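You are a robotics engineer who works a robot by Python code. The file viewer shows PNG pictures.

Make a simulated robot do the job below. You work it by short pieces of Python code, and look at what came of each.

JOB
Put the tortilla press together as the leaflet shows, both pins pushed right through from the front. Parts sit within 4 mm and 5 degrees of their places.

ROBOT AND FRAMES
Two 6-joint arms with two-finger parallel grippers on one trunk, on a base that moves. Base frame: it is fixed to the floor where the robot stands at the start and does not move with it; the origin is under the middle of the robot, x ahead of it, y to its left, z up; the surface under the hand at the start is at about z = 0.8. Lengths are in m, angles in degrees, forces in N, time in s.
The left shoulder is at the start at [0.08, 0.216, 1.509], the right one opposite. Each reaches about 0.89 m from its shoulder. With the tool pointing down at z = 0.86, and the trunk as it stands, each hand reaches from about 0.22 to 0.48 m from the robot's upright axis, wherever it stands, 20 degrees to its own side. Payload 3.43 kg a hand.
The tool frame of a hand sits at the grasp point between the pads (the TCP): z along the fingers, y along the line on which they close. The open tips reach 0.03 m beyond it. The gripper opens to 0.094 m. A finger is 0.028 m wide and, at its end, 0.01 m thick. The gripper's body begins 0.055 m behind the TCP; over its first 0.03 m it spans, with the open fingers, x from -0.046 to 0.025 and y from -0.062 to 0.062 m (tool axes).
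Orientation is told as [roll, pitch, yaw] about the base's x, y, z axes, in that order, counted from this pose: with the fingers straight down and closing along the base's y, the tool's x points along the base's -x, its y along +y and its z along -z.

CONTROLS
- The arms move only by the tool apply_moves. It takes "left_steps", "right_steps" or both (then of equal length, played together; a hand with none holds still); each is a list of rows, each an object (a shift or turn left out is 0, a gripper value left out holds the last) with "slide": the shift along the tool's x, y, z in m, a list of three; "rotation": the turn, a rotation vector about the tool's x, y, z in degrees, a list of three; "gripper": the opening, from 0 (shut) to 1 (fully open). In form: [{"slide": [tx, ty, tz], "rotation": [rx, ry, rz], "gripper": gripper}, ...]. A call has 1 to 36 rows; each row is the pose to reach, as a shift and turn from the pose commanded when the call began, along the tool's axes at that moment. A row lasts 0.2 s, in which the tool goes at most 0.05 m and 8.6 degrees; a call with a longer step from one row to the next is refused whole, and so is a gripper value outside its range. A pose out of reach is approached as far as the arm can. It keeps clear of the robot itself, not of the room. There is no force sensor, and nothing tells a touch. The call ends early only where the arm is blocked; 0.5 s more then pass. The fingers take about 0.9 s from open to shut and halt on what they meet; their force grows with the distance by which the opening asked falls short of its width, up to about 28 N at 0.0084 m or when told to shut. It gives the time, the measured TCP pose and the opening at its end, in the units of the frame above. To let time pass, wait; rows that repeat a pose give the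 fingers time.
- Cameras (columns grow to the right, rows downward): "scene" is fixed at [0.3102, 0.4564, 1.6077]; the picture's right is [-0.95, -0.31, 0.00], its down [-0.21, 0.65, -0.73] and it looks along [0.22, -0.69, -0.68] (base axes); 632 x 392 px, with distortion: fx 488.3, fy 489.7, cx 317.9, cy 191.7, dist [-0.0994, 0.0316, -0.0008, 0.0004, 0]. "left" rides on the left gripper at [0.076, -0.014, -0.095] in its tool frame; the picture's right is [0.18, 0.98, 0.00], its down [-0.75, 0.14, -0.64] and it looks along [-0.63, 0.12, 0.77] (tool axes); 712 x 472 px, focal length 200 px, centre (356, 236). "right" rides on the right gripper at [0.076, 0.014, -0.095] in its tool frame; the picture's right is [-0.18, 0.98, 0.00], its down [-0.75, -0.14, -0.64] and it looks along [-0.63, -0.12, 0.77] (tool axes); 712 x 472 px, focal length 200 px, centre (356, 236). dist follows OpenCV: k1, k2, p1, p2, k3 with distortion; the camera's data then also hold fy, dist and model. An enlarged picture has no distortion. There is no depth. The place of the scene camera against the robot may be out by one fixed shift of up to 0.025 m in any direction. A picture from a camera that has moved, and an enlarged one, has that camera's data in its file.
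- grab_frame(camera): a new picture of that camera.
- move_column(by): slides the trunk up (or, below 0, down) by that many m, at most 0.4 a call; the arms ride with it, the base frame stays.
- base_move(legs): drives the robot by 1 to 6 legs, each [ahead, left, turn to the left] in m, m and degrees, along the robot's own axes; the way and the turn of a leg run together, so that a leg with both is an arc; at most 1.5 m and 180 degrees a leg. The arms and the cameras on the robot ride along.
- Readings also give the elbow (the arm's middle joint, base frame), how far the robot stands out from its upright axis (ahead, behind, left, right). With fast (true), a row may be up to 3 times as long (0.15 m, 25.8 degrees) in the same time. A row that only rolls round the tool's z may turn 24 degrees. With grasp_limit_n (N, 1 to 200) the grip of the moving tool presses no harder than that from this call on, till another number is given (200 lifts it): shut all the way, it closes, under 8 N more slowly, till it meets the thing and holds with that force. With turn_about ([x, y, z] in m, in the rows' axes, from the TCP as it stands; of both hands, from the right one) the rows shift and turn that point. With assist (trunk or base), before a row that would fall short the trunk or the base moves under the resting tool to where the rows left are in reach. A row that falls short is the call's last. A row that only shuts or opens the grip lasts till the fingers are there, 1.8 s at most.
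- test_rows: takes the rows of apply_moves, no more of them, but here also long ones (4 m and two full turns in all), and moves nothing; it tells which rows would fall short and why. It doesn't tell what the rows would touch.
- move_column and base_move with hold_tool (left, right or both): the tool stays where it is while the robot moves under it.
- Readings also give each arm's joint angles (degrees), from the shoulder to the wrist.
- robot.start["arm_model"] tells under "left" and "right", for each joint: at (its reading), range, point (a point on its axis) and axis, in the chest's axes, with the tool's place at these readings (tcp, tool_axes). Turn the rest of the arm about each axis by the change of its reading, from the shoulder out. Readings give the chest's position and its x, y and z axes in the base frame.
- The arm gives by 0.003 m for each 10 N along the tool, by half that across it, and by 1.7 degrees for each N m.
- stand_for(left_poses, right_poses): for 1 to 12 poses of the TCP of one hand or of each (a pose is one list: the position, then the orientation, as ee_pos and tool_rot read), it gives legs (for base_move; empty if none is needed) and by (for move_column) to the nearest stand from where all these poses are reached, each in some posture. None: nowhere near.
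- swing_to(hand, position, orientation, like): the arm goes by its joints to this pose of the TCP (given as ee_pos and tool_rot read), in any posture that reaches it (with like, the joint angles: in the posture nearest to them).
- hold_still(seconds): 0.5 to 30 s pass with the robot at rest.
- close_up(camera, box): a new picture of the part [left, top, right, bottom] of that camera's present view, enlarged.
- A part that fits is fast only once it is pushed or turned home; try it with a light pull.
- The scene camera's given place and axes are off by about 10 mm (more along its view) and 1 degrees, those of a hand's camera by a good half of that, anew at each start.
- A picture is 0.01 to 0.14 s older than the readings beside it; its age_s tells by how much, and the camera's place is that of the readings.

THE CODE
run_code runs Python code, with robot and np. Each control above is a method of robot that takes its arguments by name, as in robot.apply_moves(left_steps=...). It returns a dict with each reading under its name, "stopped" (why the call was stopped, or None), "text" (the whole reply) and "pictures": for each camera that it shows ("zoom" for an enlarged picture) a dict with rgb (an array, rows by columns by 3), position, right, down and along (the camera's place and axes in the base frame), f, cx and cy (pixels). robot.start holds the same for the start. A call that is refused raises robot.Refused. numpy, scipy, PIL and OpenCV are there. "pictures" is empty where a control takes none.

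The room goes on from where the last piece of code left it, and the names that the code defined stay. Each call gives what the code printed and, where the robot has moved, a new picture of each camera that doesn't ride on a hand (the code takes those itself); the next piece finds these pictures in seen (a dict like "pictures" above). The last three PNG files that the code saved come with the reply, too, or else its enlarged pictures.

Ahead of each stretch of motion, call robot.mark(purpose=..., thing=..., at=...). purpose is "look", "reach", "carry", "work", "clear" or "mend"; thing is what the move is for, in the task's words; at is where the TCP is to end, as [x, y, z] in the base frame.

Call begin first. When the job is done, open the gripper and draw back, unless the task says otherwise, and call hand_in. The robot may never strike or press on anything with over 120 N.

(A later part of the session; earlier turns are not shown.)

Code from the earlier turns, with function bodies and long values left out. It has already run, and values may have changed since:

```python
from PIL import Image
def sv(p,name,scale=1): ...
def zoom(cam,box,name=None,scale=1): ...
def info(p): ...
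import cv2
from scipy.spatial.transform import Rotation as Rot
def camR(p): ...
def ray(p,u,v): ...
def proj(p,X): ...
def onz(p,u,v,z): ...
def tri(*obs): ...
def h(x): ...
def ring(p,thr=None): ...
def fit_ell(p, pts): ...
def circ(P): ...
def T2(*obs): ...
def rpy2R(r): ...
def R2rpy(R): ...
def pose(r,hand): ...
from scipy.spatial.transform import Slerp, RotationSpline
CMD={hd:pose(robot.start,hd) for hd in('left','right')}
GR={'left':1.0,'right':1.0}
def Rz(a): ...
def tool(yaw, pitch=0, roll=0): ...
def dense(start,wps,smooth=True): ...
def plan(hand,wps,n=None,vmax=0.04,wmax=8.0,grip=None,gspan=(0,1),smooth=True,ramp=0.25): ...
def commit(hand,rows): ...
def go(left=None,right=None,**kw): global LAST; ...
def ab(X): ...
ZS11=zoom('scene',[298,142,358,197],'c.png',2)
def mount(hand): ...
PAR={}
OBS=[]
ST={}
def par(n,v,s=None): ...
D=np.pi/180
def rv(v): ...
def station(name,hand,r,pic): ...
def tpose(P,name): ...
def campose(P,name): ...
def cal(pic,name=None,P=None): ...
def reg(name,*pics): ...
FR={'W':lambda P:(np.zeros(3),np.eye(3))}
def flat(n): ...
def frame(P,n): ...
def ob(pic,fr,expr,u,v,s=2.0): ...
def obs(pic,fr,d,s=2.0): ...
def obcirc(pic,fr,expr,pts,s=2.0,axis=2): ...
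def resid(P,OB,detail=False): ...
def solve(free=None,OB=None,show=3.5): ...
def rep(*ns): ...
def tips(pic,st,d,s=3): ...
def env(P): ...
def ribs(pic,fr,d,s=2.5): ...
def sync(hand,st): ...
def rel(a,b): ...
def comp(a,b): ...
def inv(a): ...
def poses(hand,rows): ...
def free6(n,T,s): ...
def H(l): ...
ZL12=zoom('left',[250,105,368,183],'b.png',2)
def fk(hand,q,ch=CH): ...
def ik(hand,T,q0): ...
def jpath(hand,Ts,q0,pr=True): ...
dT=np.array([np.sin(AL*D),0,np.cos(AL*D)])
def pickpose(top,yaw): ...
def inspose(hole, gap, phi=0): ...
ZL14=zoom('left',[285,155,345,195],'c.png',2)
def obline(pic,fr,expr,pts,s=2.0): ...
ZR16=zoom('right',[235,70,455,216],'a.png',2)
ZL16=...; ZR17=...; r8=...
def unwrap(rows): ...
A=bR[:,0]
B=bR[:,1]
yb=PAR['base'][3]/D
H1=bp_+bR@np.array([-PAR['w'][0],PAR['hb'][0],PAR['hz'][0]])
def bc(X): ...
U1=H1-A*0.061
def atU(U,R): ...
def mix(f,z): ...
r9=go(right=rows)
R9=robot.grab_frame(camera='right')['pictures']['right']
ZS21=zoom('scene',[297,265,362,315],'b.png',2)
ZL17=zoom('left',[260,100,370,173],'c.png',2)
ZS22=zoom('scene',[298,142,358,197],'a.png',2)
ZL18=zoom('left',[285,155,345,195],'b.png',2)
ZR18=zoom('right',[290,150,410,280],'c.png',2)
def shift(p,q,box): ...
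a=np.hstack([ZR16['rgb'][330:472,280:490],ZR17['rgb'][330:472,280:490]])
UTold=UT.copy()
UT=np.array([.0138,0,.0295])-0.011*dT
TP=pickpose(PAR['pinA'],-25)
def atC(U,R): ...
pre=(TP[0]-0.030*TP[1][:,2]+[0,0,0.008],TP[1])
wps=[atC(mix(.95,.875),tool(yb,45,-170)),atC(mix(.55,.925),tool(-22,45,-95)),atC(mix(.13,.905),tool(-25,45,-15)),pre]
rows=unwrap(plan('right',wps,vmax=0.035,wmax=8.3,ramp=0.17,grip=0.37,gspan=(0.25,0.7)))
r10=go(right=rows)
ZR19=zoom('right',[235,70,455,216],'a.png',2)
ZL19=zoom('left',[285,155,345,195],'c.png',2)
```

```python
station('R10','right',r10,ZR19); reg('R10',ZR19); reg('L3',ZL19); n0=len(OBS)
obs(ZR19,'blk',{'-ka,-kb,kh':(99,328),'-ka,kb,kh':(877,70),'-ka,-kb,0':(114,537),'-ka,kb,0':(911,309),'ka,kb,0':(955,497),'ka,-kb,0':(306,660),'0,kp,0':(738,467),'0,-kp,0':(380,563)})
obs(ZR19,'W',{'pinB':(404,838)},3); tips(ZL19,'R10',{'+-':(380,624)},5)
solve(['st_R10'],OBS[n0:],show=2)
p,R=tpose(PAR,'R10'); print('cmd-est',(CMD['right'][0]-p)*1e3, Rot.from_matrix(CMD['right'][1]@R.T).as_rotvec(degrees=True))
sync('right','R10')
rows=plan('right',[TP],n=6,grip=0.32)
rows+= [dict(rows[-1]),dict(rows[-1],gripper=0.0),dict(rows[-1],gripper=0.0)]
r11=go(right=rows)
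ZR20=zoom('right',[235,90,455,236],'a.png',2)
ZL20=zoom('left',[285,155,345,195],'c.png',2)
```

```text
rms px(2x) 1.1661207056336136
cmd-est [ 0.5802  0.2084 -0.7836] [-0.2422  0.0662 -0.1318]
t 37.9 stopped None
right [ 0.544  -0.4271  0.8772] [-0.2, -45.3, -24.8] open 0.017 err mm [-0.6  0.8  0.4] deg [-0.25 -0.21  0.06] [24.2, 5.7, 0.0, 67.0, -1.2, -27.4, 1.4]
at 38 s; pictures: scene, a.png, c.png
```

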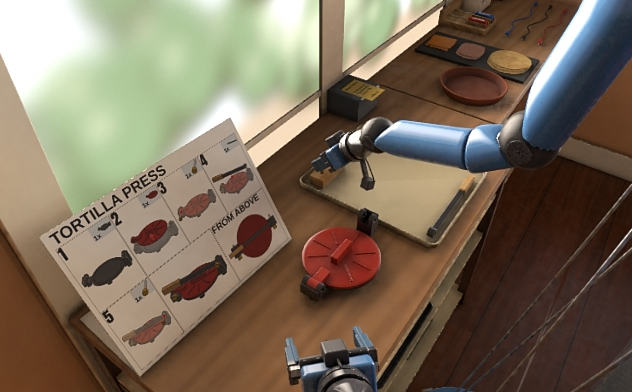

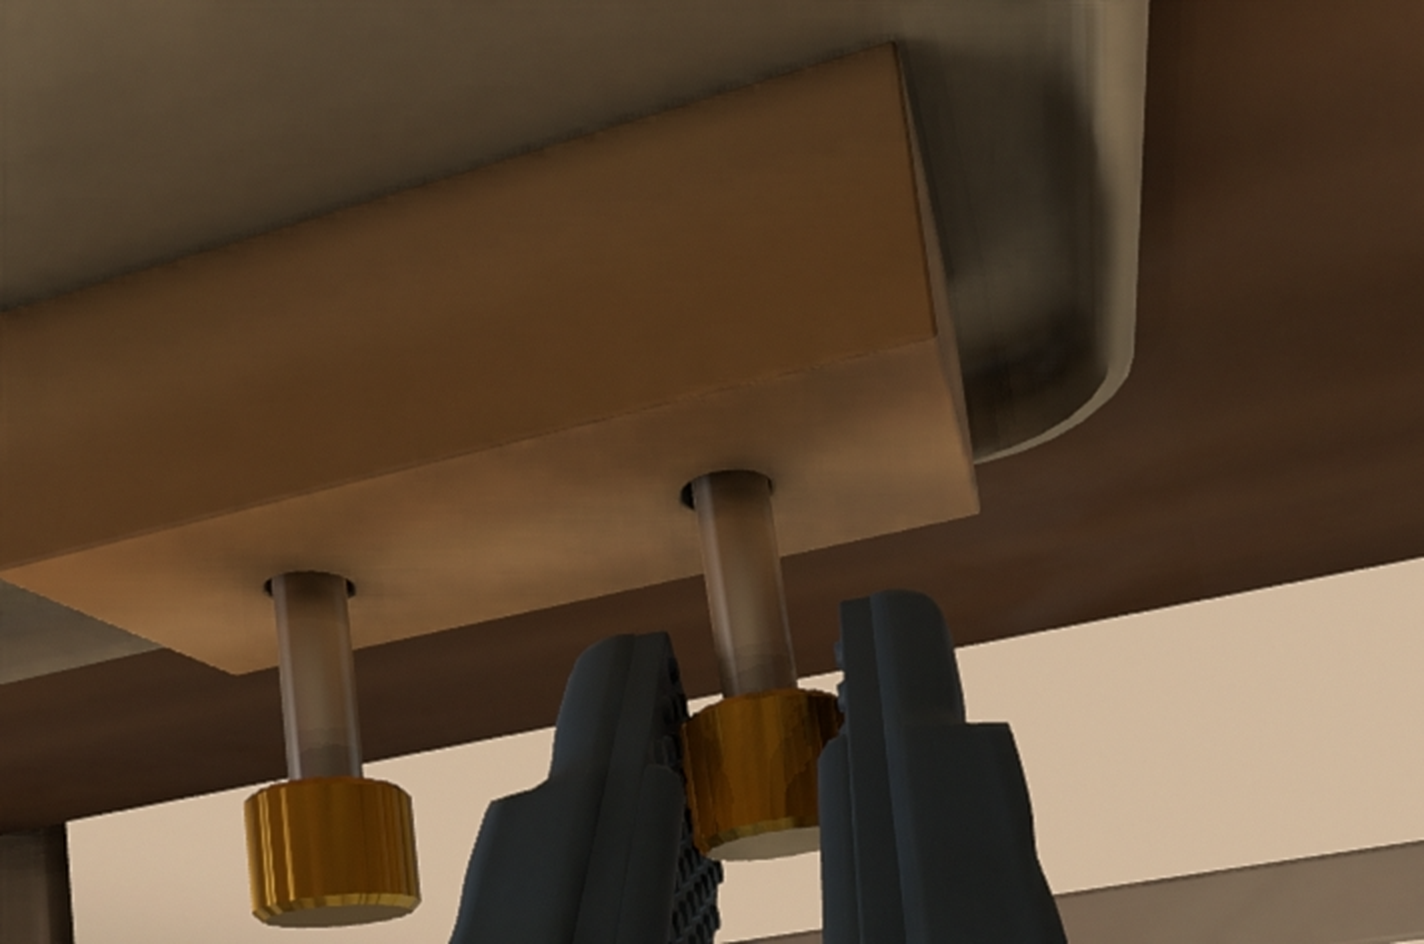

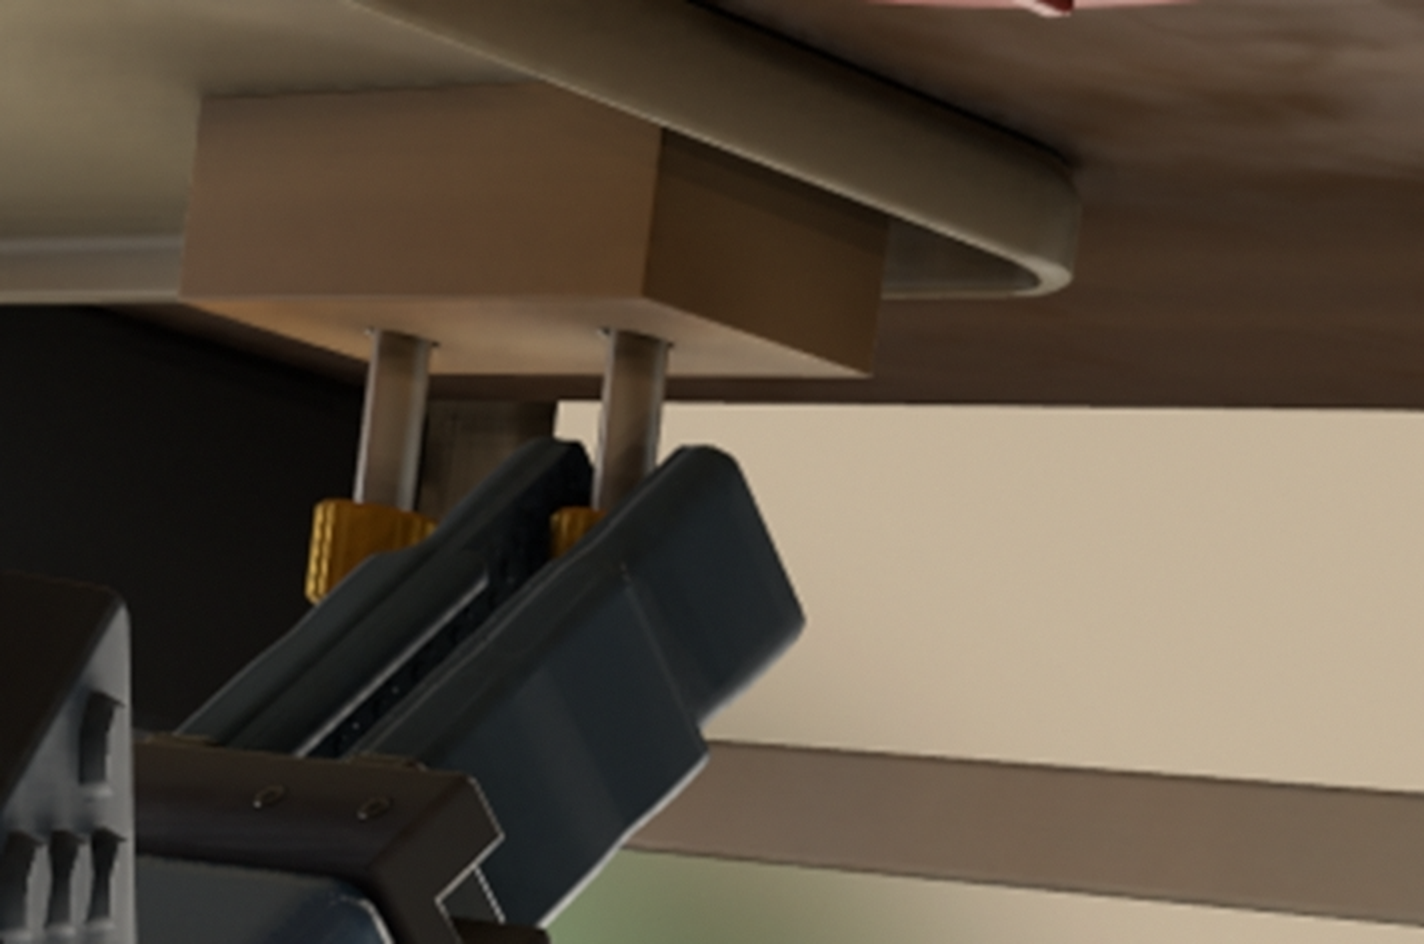

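```python
p,R=CMD['right']
robot.mark(purpose='carry',thing='first pin',at=(U1-tool(yb,45,-180)@UT).round(4).tolist())
rows=plan('right',[(p+[0,0,0.014]-0.0006*R[:,1],R)],n=4)
r12=go(right=rows)
ZR21=zoom('right',[235,90,455,236],'a.png',2)
ZL21=zoom('left',[285,155,345,195],'c.png',2)
```

```text
t 39.3 stopped None
right [ 0.545  -0.4271  0.8903] [-0.2, -45.3, -24.8] open 0.0169 err mm [ 0.7  1.4 -0.5] deg [-0.25 -0.21  0.06] [24.4, 4.7, 0.0, 70.7, -0.8, -30.2, 0.9]
at 39 s; pictures: scene, a.png, c.png
```

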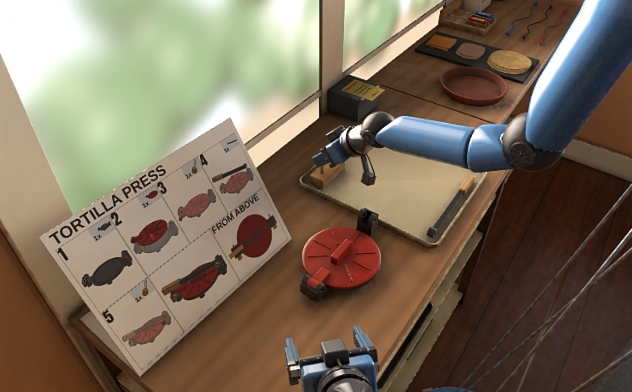

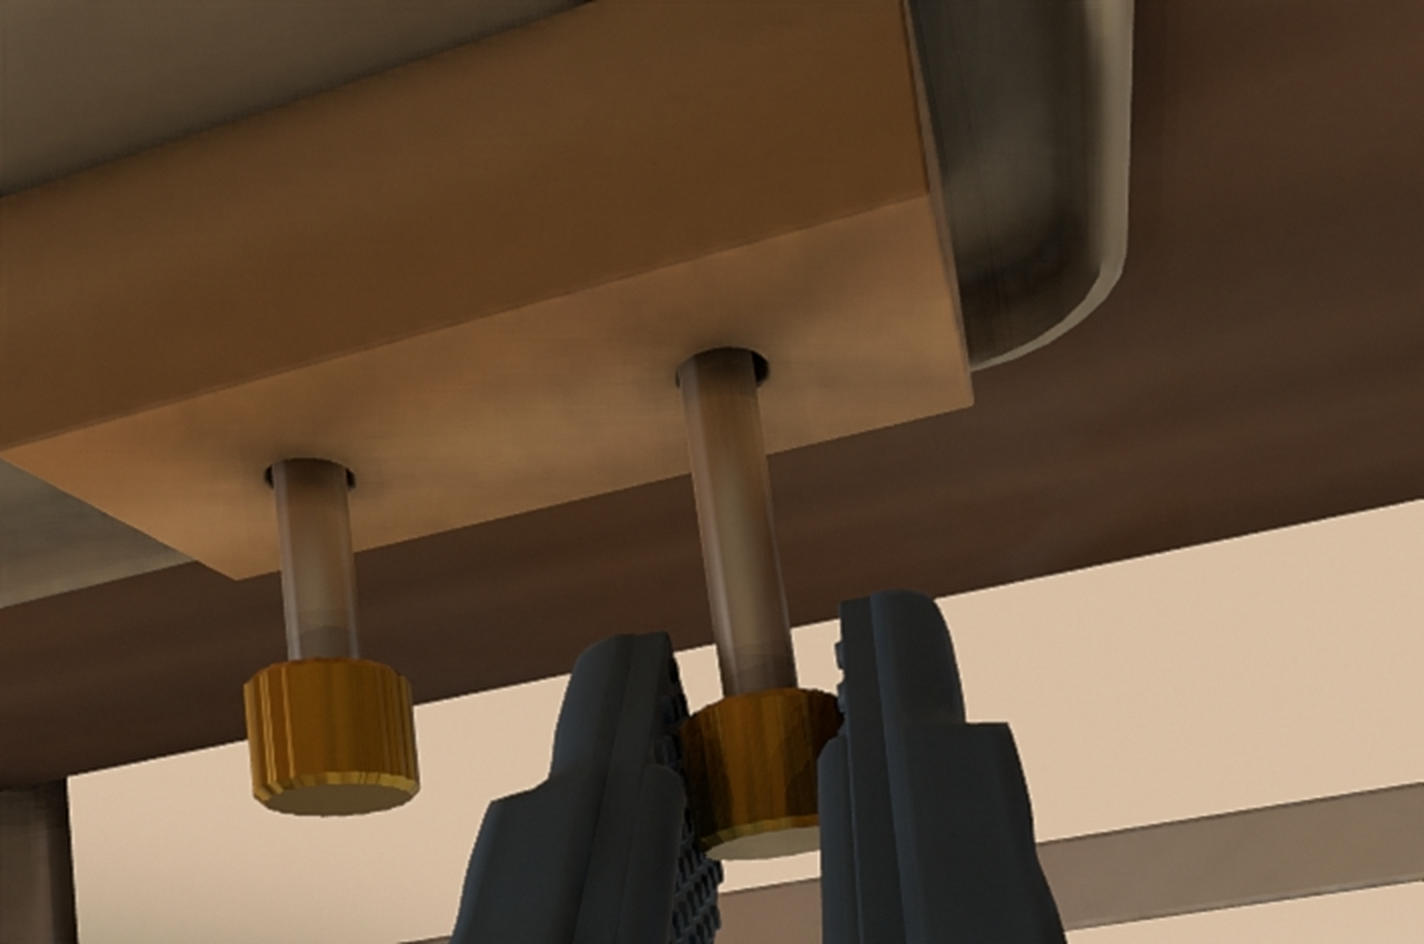

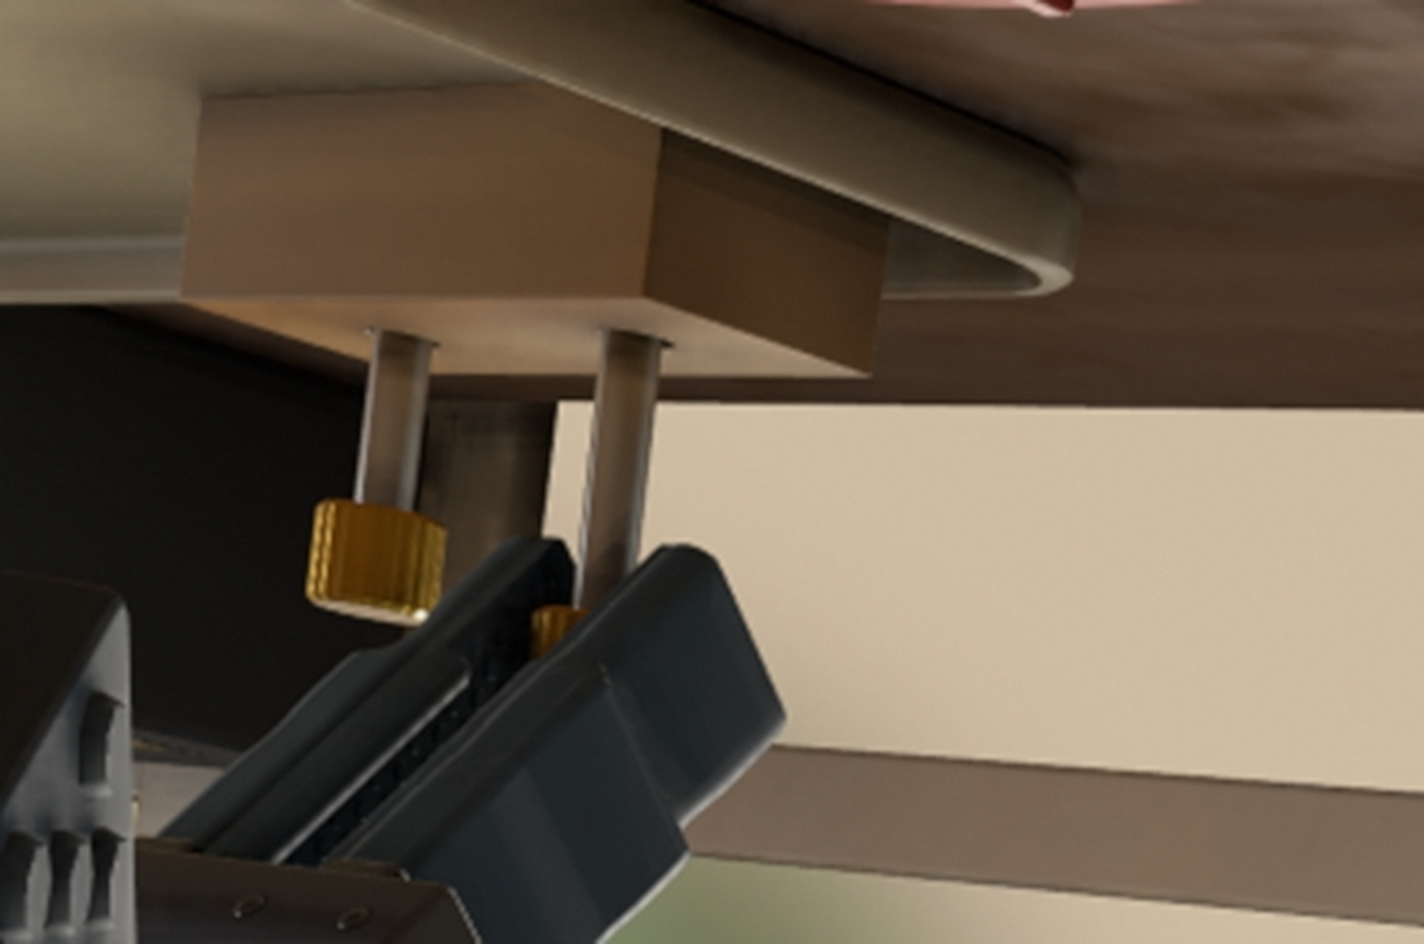

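```python
def plan2(hand,wps,vfun,wmax=8.3,grip=None,gspan=(0,1),ramp=0.1):
    Pd,Rd=dense(CMD[hand],wps)
    dl=np.linalg.norm(np.diff(Pd,axis=0),axis=1); s=np.cumsum(dl); vm=np.array([vfun(a,s[-1]-a) for a in s])
    c=np.maximum(dl/vm,np.degrees((Rd[:-1].inv()*Rd[1:]).magnitude())/wmax); c=np.r_[0,np.cumsum(c+1e-9)]
    n=max(2,int(np.ceil(c[-1]/(1-ramp))))
    u=np.linspace(0,1,1001); v=np.minimum(1,np.minimum(u,1-u)/ramp); S=np.cumsum(v); S=(S-S[0])/(S[-1]-S[0])
    idx=np.interp(np.interp(np.arange(1,n+1)/n,u,S)*c[-1],c,np.arange(len(c)))
    Pn=np.array([np.interp(idx,np.arange(len(c)),Pd[:,k]) for k in range(3)]).T; Rn=Slerp(np.arange(len(c)),Rd)(np.clip(idx,0,len(c)-1)).as_matrix()
    p0,R0_=CMD[hand]; rows=[]
    for i in range(n):
        row={'slide':(R0_.T@(Pn[i]-p0)).round(5).tolist(),'rotation':Rot.from_matrix(R0_.T@Rn[i]).as_rotvec(degrees=True).round(3).tolist()}
        if grip is not None:
            w=np.clip(((i+1)/n-gspan[0])/(gspan[1]-gspan[0]),0,1); row['gripper']=float(round(GR[hand]+(grip-GR[hand])*w,4))
        rows.append(row)
    return unwrap(rows)
p,R=CMD['right']
wps=[(p+[0,0,0.026],R),atU(mix(.12,.928),tool(-25,45,-18)),atU(mix(.55,.928),tool(-22,45,-95)),atU(mix(.95,.878),tool(yb,45,-170)),atU(U1,tool(yb,45,-180))]
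rows=plan2('right',wps,lambda a,b:min(0.03,0.006+0.45*a,0.008+0.5*b),ramp=0.06); print(len(rows))
for T_ in poses('right',rows)[:7]: print((T_[0]-p).round(4))
r13=go(right=rows)
R13=robot.grab_frame(camera='right')['pictures']['right']
ZR22=zoom('right',[260,60,440,220],'a.png',2)
ZS23=zoom('scene',[297,265,362,315],'b.png',2)
ZL22=zoom('left',[270,90,370,156],'c.png',2)
```

```text
29
[0.    0.    0.002]
[0.     0.     0.0093]
[0.     0.     0.0222]
[-0.0027  0.0066  0.0398]
[-0.0119  0.0292  0.0532]
[-0.0212  0.0511  0.0566]
[-0.0289  0.0691  0.0565]
t 45.4 stopped None
right [ 0.3743 -0.0625  0.8461] [0.1, 44.8, 161.6] open 0.0169 err mm [-0.2  1.6 -0.9] deg [-0.    0.21  0.02] [-51.5, -10.1, 0.0, 78.0, -49.4, -60.7, -87.4]
at 45 s; pictures: scene, a.png, b.png, c.png
```

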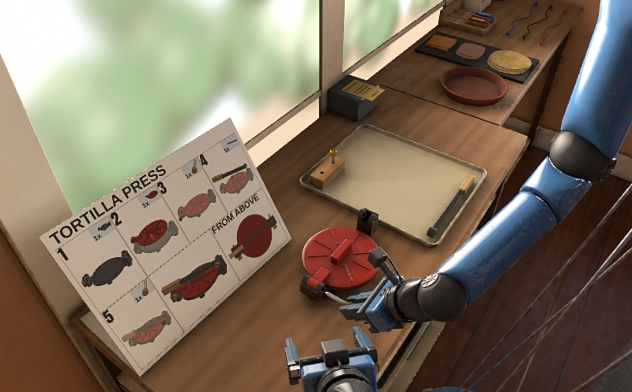

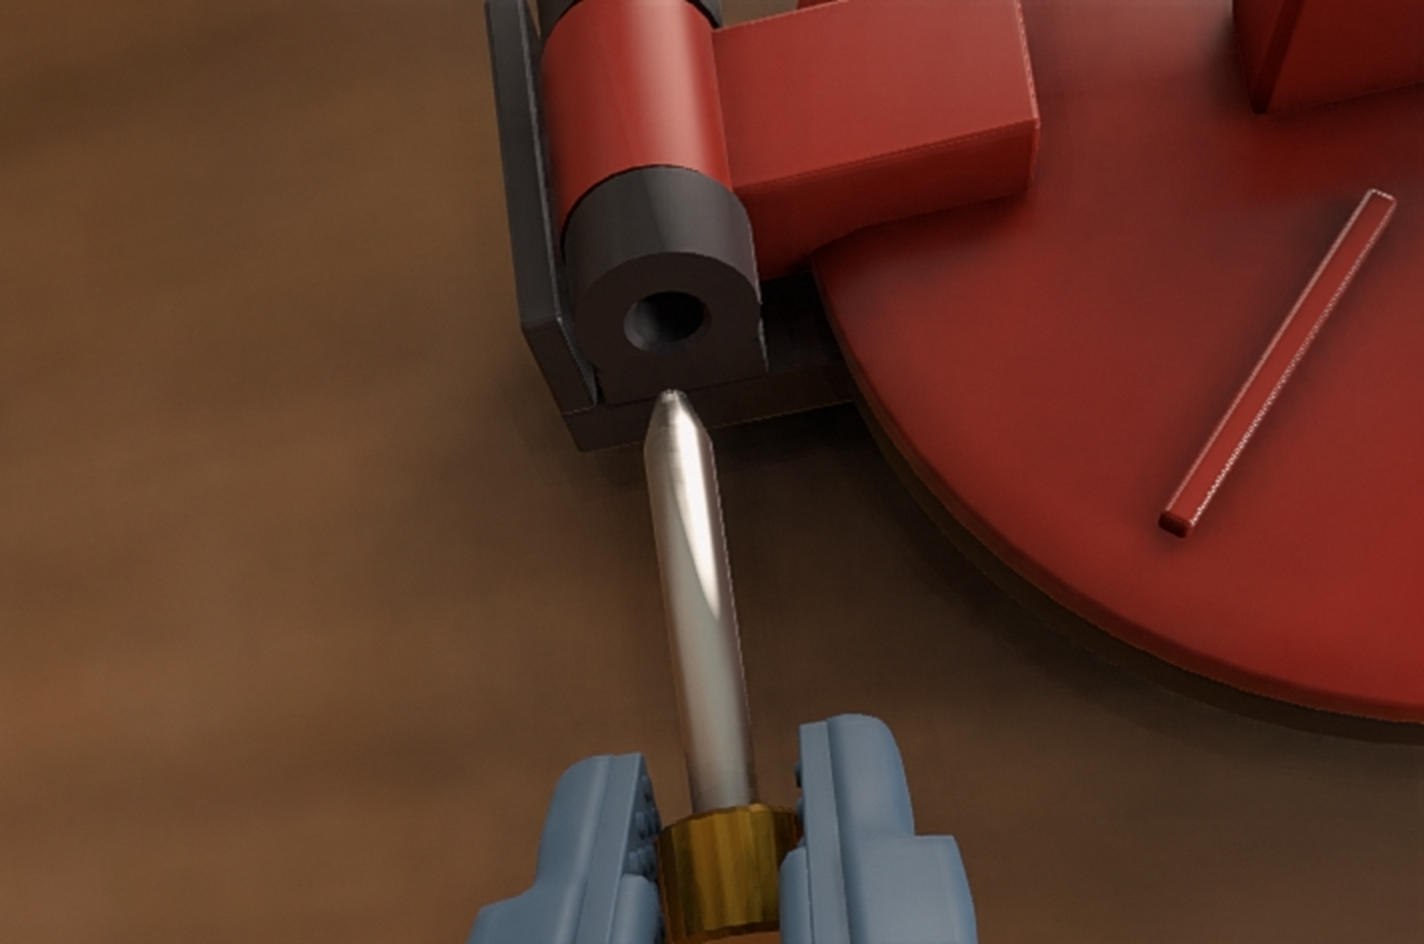

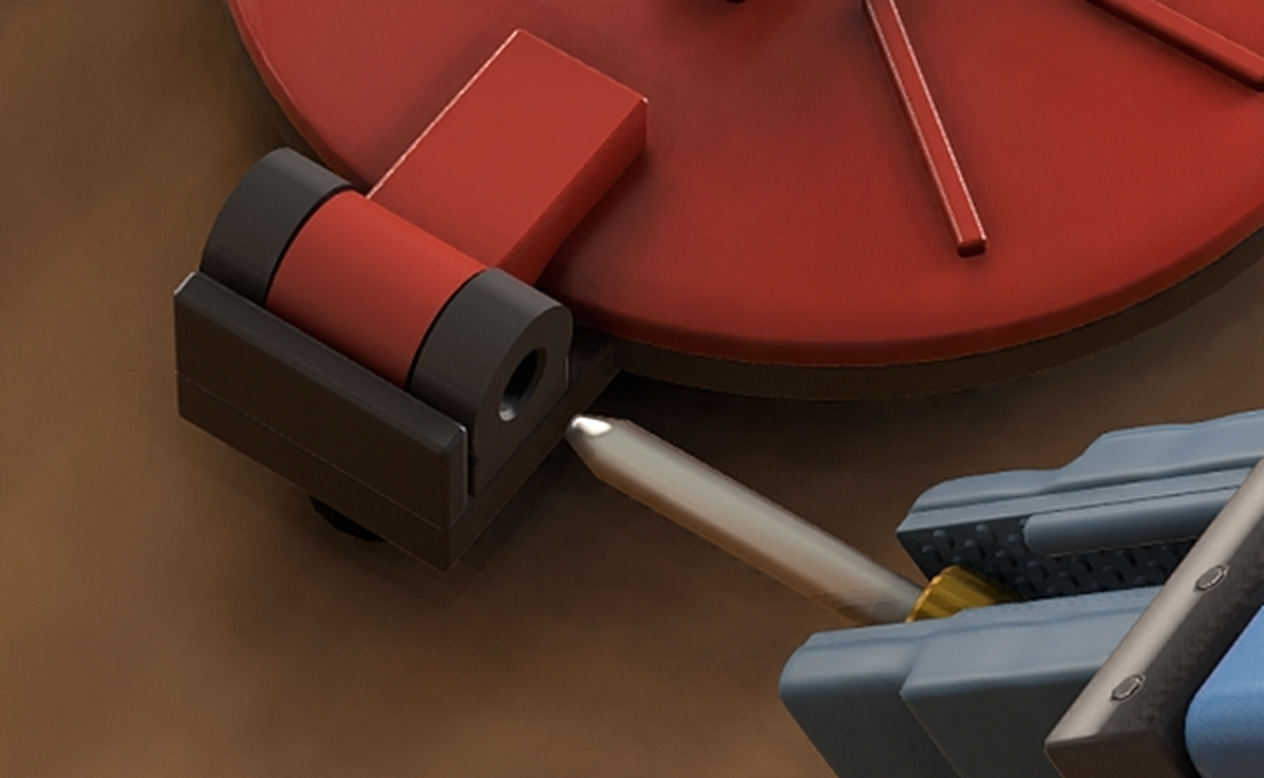

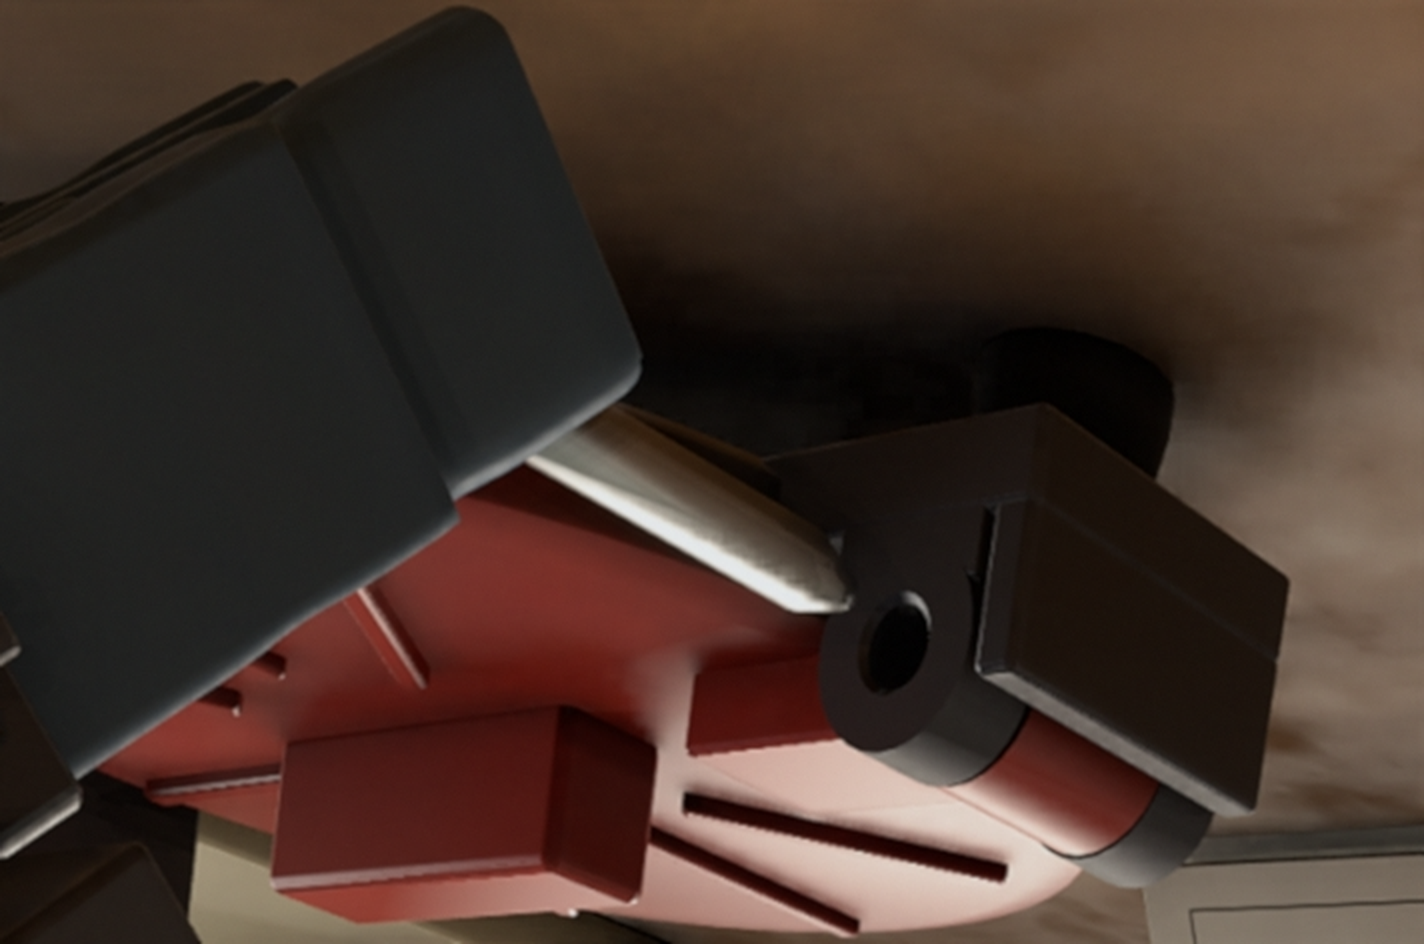

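```python
station('R13','right',r13,R13); reg('R13',R13,ZR22); reg('L3',ZL22); reg('S',ZS23); n0=len(OBS)
def onbase(n,p,R,s,basefr='base'):
    par(n,np.r_[p,0,0,0],s); FR[n]=lambda P:comp(frame(P,basefr),(P[n][:3],rv(P[n][3:])@R))
onbase('lid4',[0,0,.0074],Rz(90),[.002,.002,.0005,.1*D,.1*D,1*D])
onbase('p1',[-.0822,.1,.0116],np.eye(3),[.005]*3+[1e-5,5*D,5*D]); par('sl',.052,.002); par('sr',.004,.0005)
obs(ZR22,'base',{'-w,hb,hz':(667,322),'-w,bl,zb':(580,451),'-w,bl,zw':(520,324)},3)
obcirc(ZR22,'base','-w,hb,hz,rl_',H([(600,278),(665,252),(720,264),(753,297)]),axis=0)
obcirc(ZR22,'base','-g1,hb,hz,rl_',H([(575,208),(610,178),(660,165),(715,178)]),axis=0)
ribs(ZR22,'lid4',{'o45':(1176,517),'i45':(1383,194)},4); obs(ZR22,'lid4',{'ax0,ew,jz':(1040,119),'jx,ew,jz':(733,189),'jx,-ew,jz':(713,30)},4)
ribs(ZS23,'lid4',{'o45':(971,240)}); obs(ZS23,'lid4',{'ax0,ew,jz':(647,100),'ax0,-ew,jz':(518,29)})
ribs(ZL12,'lid4',{'o90':(180,266),'o45':(508,275),'o135':(126,352),'i135':(433,425)},4)
obs(ZS23,'base',{'-w,hb,hz':(521,385),'-w,bl,zb':(446,572),'w,bl,zb':(179,414)})
obs(ZL22,'base',{'-w,hb,hz':(895,644),'-w,bl,zb':(1045,403),'w,bl,zb':(1289,581)})
sh='0,0,0,.04,0,0,sr'
obline(ZR22,'p1',sh,H([(644,455),(662,600),(691,808)])); obline(ZR22,'p1',sh,H([(713,443),(734,600),(758,800)]))
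obline(ZS23,'p1',sh,H([(622,419),(760,498),(915,586)])); obline(ZS23,'p1',sh,H([(597,476),(720,546),(855,622)]))
obline(ZL22,'p1',sh,H([(535,467),(660,537),(790,609)])); obline(ZL22,'p1',sh,H([(625,408),(720,467),(820,530)]),3)
obs(ZR22,'p1',{'sl,0,0':(671,399)},4); obs(ZS23,'p1',{'sl,0,0':(572,427)},3); obs(ZL22,'p1',{'sl,0,0':(844,595)},4)
obcirc(ZR22,'p1','0,0,0,hr',H([(690,814),(750,803),(790,812)]),3,axis=0); obcirc(ZS23,'p1','0,0,0,hr',H([(908,620),(925,588),(950,566)]),3,axis=0)
obs(ZS23,'R13',{'sx,-y2,sz':(1128,687),'sx,-y1,sz':(1211,577)}); tips(ZS23,'R13',{'++':(897,530)}); tips(ZR22,'R13',{'+-':(642,753),'++':(800,725)})
solve(['st_R13','lid4','p1','sl','sr'],OBS[n0:],show=2); rep('st_R13','lid4','p1','sl','sr')
def pinrep(n,basefr='base'):
    q=rel(frame(PAR,basefr),frame(PAR,n)); print('underside',q[0]*1e3,'tip',(q[0]+q[1][:,0]*PAR['sl'][0])*1e3,'dir deg (b,z)',np.degrees(q[1][1:,0]))
pinrep('p1'); print('hole',PAR['w'],PAR['hb'],PAR['hz'])
p,R=tpose(PAR,'R13'); print('cmd-est',(CMD['right'][0]-p)*1e3, Rot.from_matrix(CMD['right'][1]@R.T).as_rotvec(degrees=True))
GP=rel((p,R),frame(PAR,'p1')); print(GP[0]*1e3,GP[1][:,0],UT*1e3)
```

```text
rms px(2x) 2.517812960852506
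  big L3 base -w,hb,hz [-5.7  2.3]
  big L3 base -w,bl,zb [-7.5  3.7]
  big L3 base w,bl,zb [-4.   2.2]
  big S p1 0,0,0,.04,0,0,sr [1.9 2.7 4.2]
st_R13 [-0.6 -1.1 -0.1  1.1  1.1  0.6] +- [0.1 0.1 0.2 1.3 1.3 1.4]
lid4 [ 0.  -0.   7.  -0.8  0.4 -3.3] +- [0.3 0.2 0.2 1.7 1.7 3.7]
p1 [-81.9 100.1   9.4   0.    3.    6.1] +- [0.2 0.2 0.2 0.  6.6 4.4]
sl [52.8] +- [0.4]
sr [3.9] +- [0.1]
underside [-81.9204 100.0709   9.3906] tip [-29.1155 100.3944   9.2341] dir deg (b,z) [ 0.3509 -0.1698]
hole [0.0212] [0.0999] [0.0115]
cmd-est [0.2533 0.0747 1.2479] [-0.0498 -0.2765 -0.0374]
[ 5.847  -0.3206 22.6762] [ 0.7084 -0.0055  0.7058] [ 6.0218  0.     21.7218]
at 45 s; pictures: none, as the robot has not moved
```

```python
def relstation(name,old,s=(.001,.2*D)):
    p_,R_=tpose(PAR,old); ST[name]=dict(ST[old],p=p_,R=R_); par('st_'+name,np.zeros(6),[s[0]]*3+[s[1]]*3)
relstation('L13','L3'); reg('L13',ZL22)
solve(['st_R13','st_L13','lid4','p1','sl','sr'],OBS[n0:],show=2); rep('st_R13','st_L13','lid4','p1','sl','sr'); pinrep('p1')
p,R=tpose(PAR,'R13'); GP=rel((p,R),frame(PAR,'p1')); print(GP[0]*1e3,GP[1][:,0],UT*1e3)
sync('right','R13')
def pin_goal(Hh,gap,GP,Rcur):
    d=Rcur@GP[1][:,0]; ax=np.cross(d,A); Rn=rv(ax)@Rcur
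    return Hh-A*gap-Rn@GP[0],Rn
for g in(.056,.045,.013): print(pin_goal(H1,g,GP,R)[0],R2rpy(pin_goal(H1,g,GP,R)[1]))
print(p,R2rpy(R))
```

```text
rms px(2x) 2.0906391344346216
st_R13 [-0.7 -1.   0.1  1.4  1.2  0.2] +- [0.1 0.1 0.2 1.3 1.3 1.4]
st_L13 [-0.4 -0.3  0.3 -0.6  0.9  0.4] +- [0.7 0.8 0.6 2.8 2.4 2.7]
lid4 [-0.   0.   7.1 -0.7  0.3 -3.4] +- [0.3 0.2 0.2 1.7 1.7 3.6]
p1 [-82.1 100.2   9.9   0.    2.3   6.1] +- [0.2 0.2 0.3 0.  6.7 4.4]
sl [52.6] +- [0.4]
sr [3.9] +- [0.1]
underside [-82.1189 100.2163   9.9401] tip [-29.5407 100.5392   9.8191] dir deg (b,z) [ 0.3518 -0.1319]
[ 6.0634 -0.3433 22.2948] [ 0.7091 -0.0059  0.7051] [ 6.0218  0.     21.7218]
[ 0.3788 -0.0658  0.8475] [  0.04    44.8378 161.1992]
[ 0.3892 -0.0693  0.8475] [  0.04    44.8378 161.1992]
[ 0.4196 -0.0794  0.8475] [  0.04    44.8378 161.1992]
[ 0.3742 -0.064   0.8459] [  0.0405  44.706  161.5513]
at 45 s; pictures: none, as the robot has not moved
```

```python
robot.mark(purpose='work',thing='first pin',at=pin_goal(H1,0.013,GP,R)[0].round(4).tolist())
rows=plan('right',[pin_goal(H1,0.056,GP,R),pin_goal(H1,0.046,GP,R)],n=6)
r14=go(right=rows)
ZR23=zoom('right',[260,60,440,220],'a.png',2)
ZS24=zoom('scene',[297,265,362,315],'b.png',2)
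ZL23=zoom('left',[270,90,370,156],'c.png',2)
```

```text
t 46.9 stopped None
right [ 0.3885 -0.0682  0.8477] [0.2, 45.1, 161.1] open 0.0169 err mm [0.2 0.7 0.2] deg [-0.19 -0.21 -0.21] [-48.7, -9.2, 0.0, 77.4, -49.7, -59.4, -89.1]
at 47 s; pictures: scene, a.png, b.png, c.png
```

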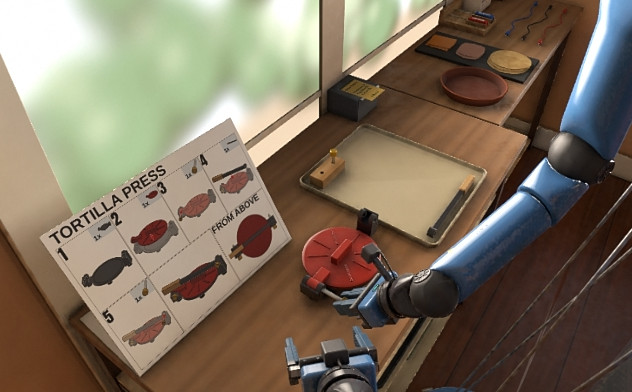

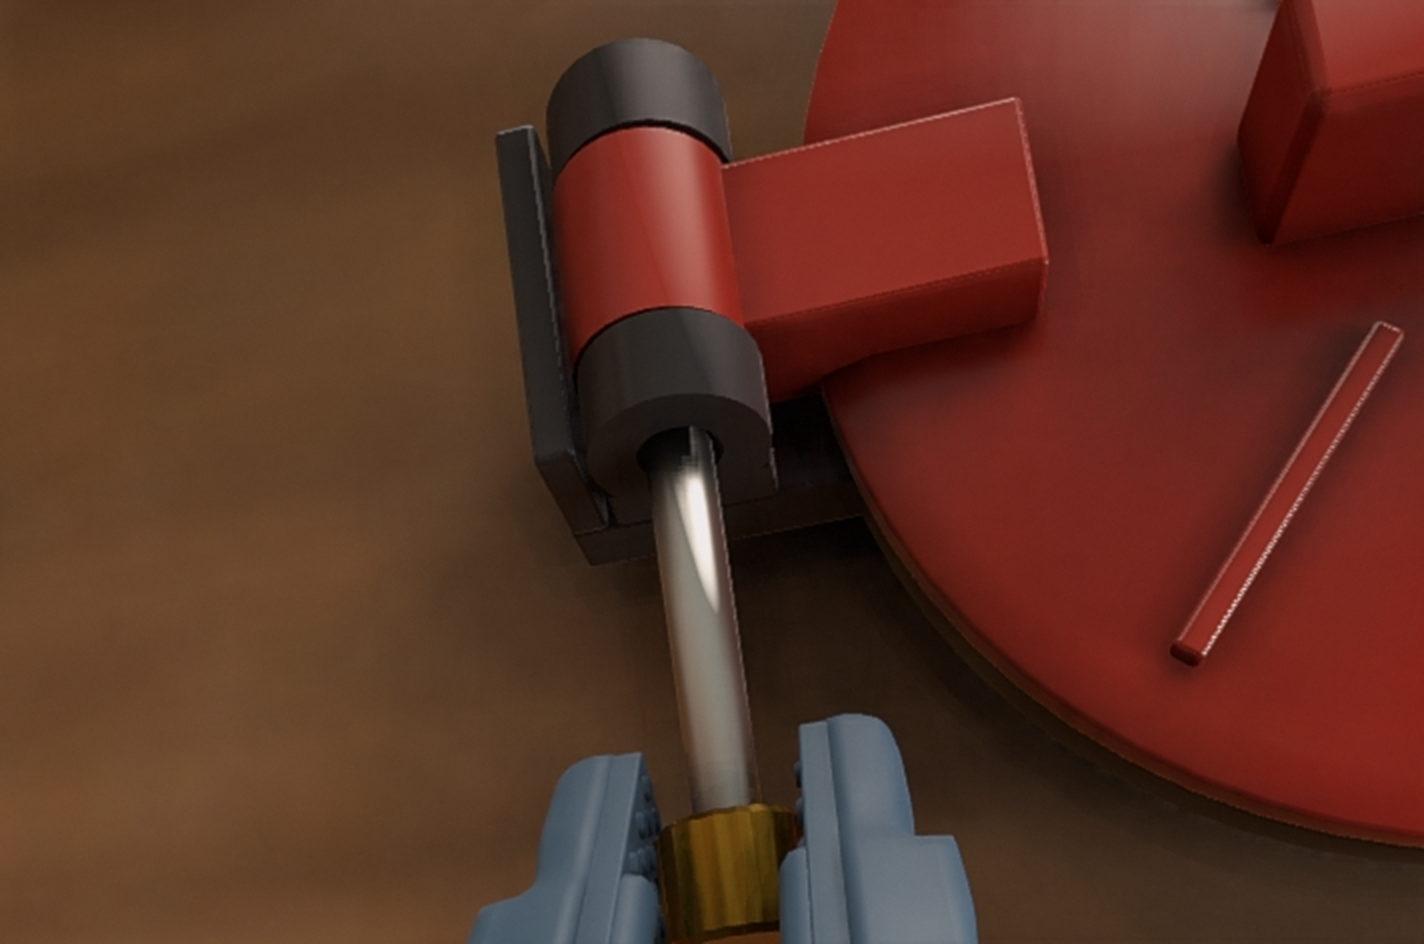

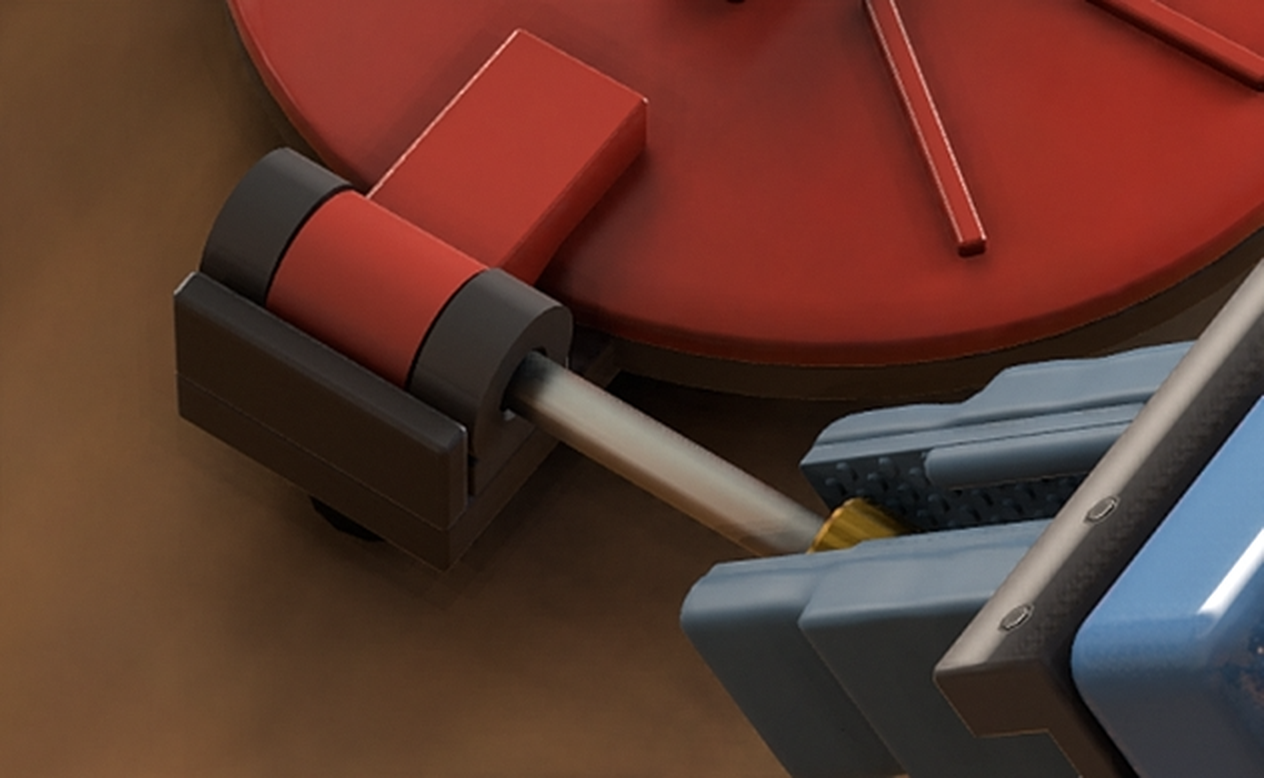

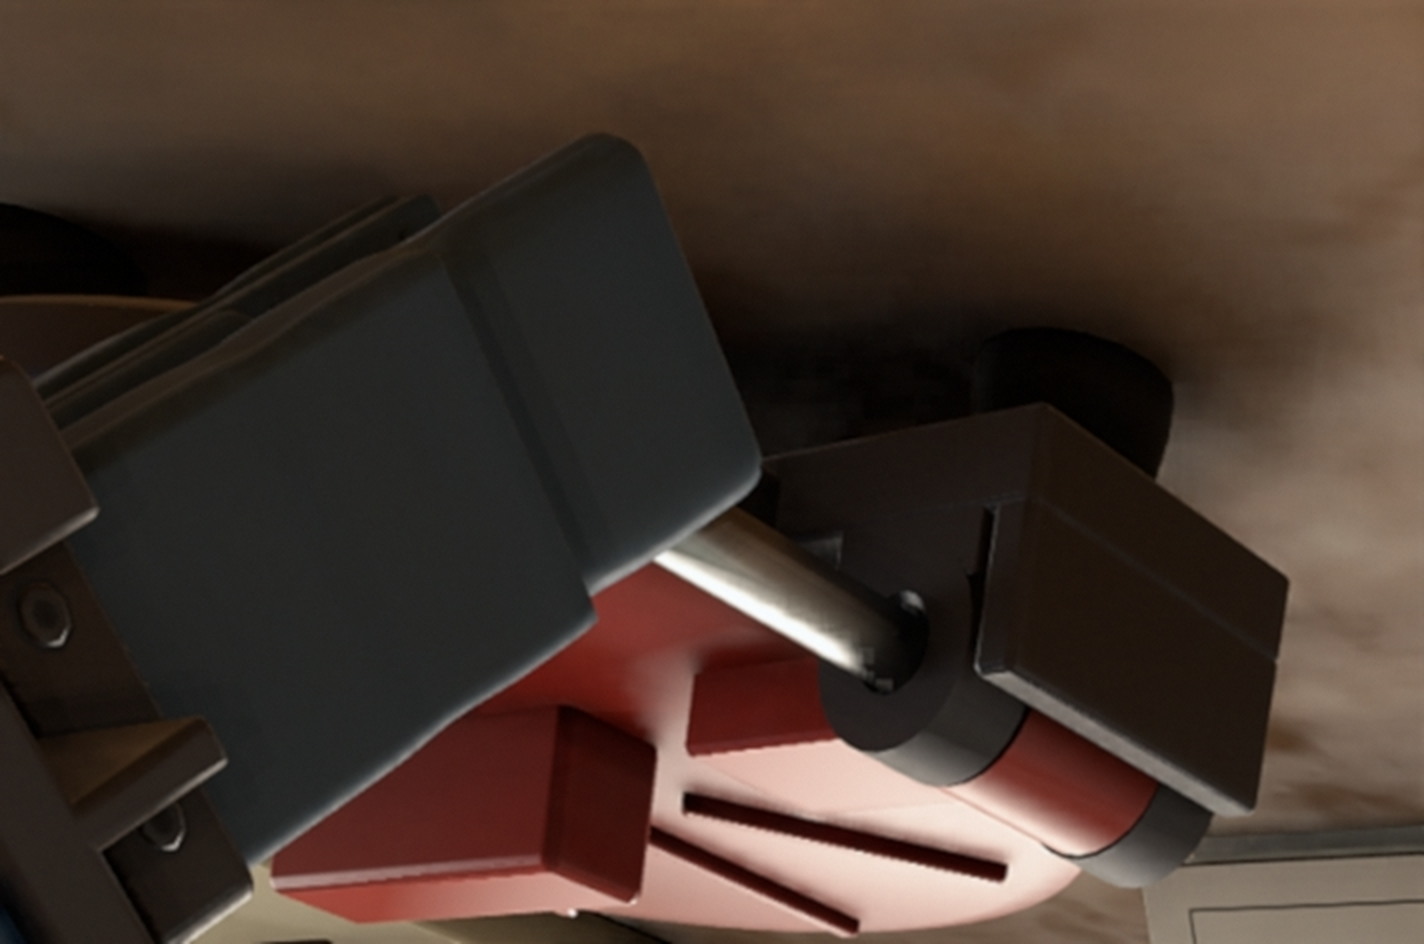

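```python
p,R=CMD['right']
rows=plan('right',[(p+A*0.033+B*0.00025+[0,0,-0.0003],R)],n=9)
r15=go(right=rows)
ZR24=zoom('right',[260,80,440,240],'a.png',2)
ZS25=zoom('scene',[290,260,355,310],'b.png',2)
ZL24=zoom('left',[285,100,385,166],'c.png',2)
```

```text
t 48.9 stopped None
right [ 0.4196 -0.0792  0.8459] [0.2, 45.0, 161.2] open 0.0169 err mm [-0.  -0.  -1.3] deg [-0.16 -0.12 -0.11] [-42.3, -6.9, 0.0, 75.2, -49.4, -54.8, -93.9]
at 49 s; pictures: scene, a.png, b.png, c.png
```

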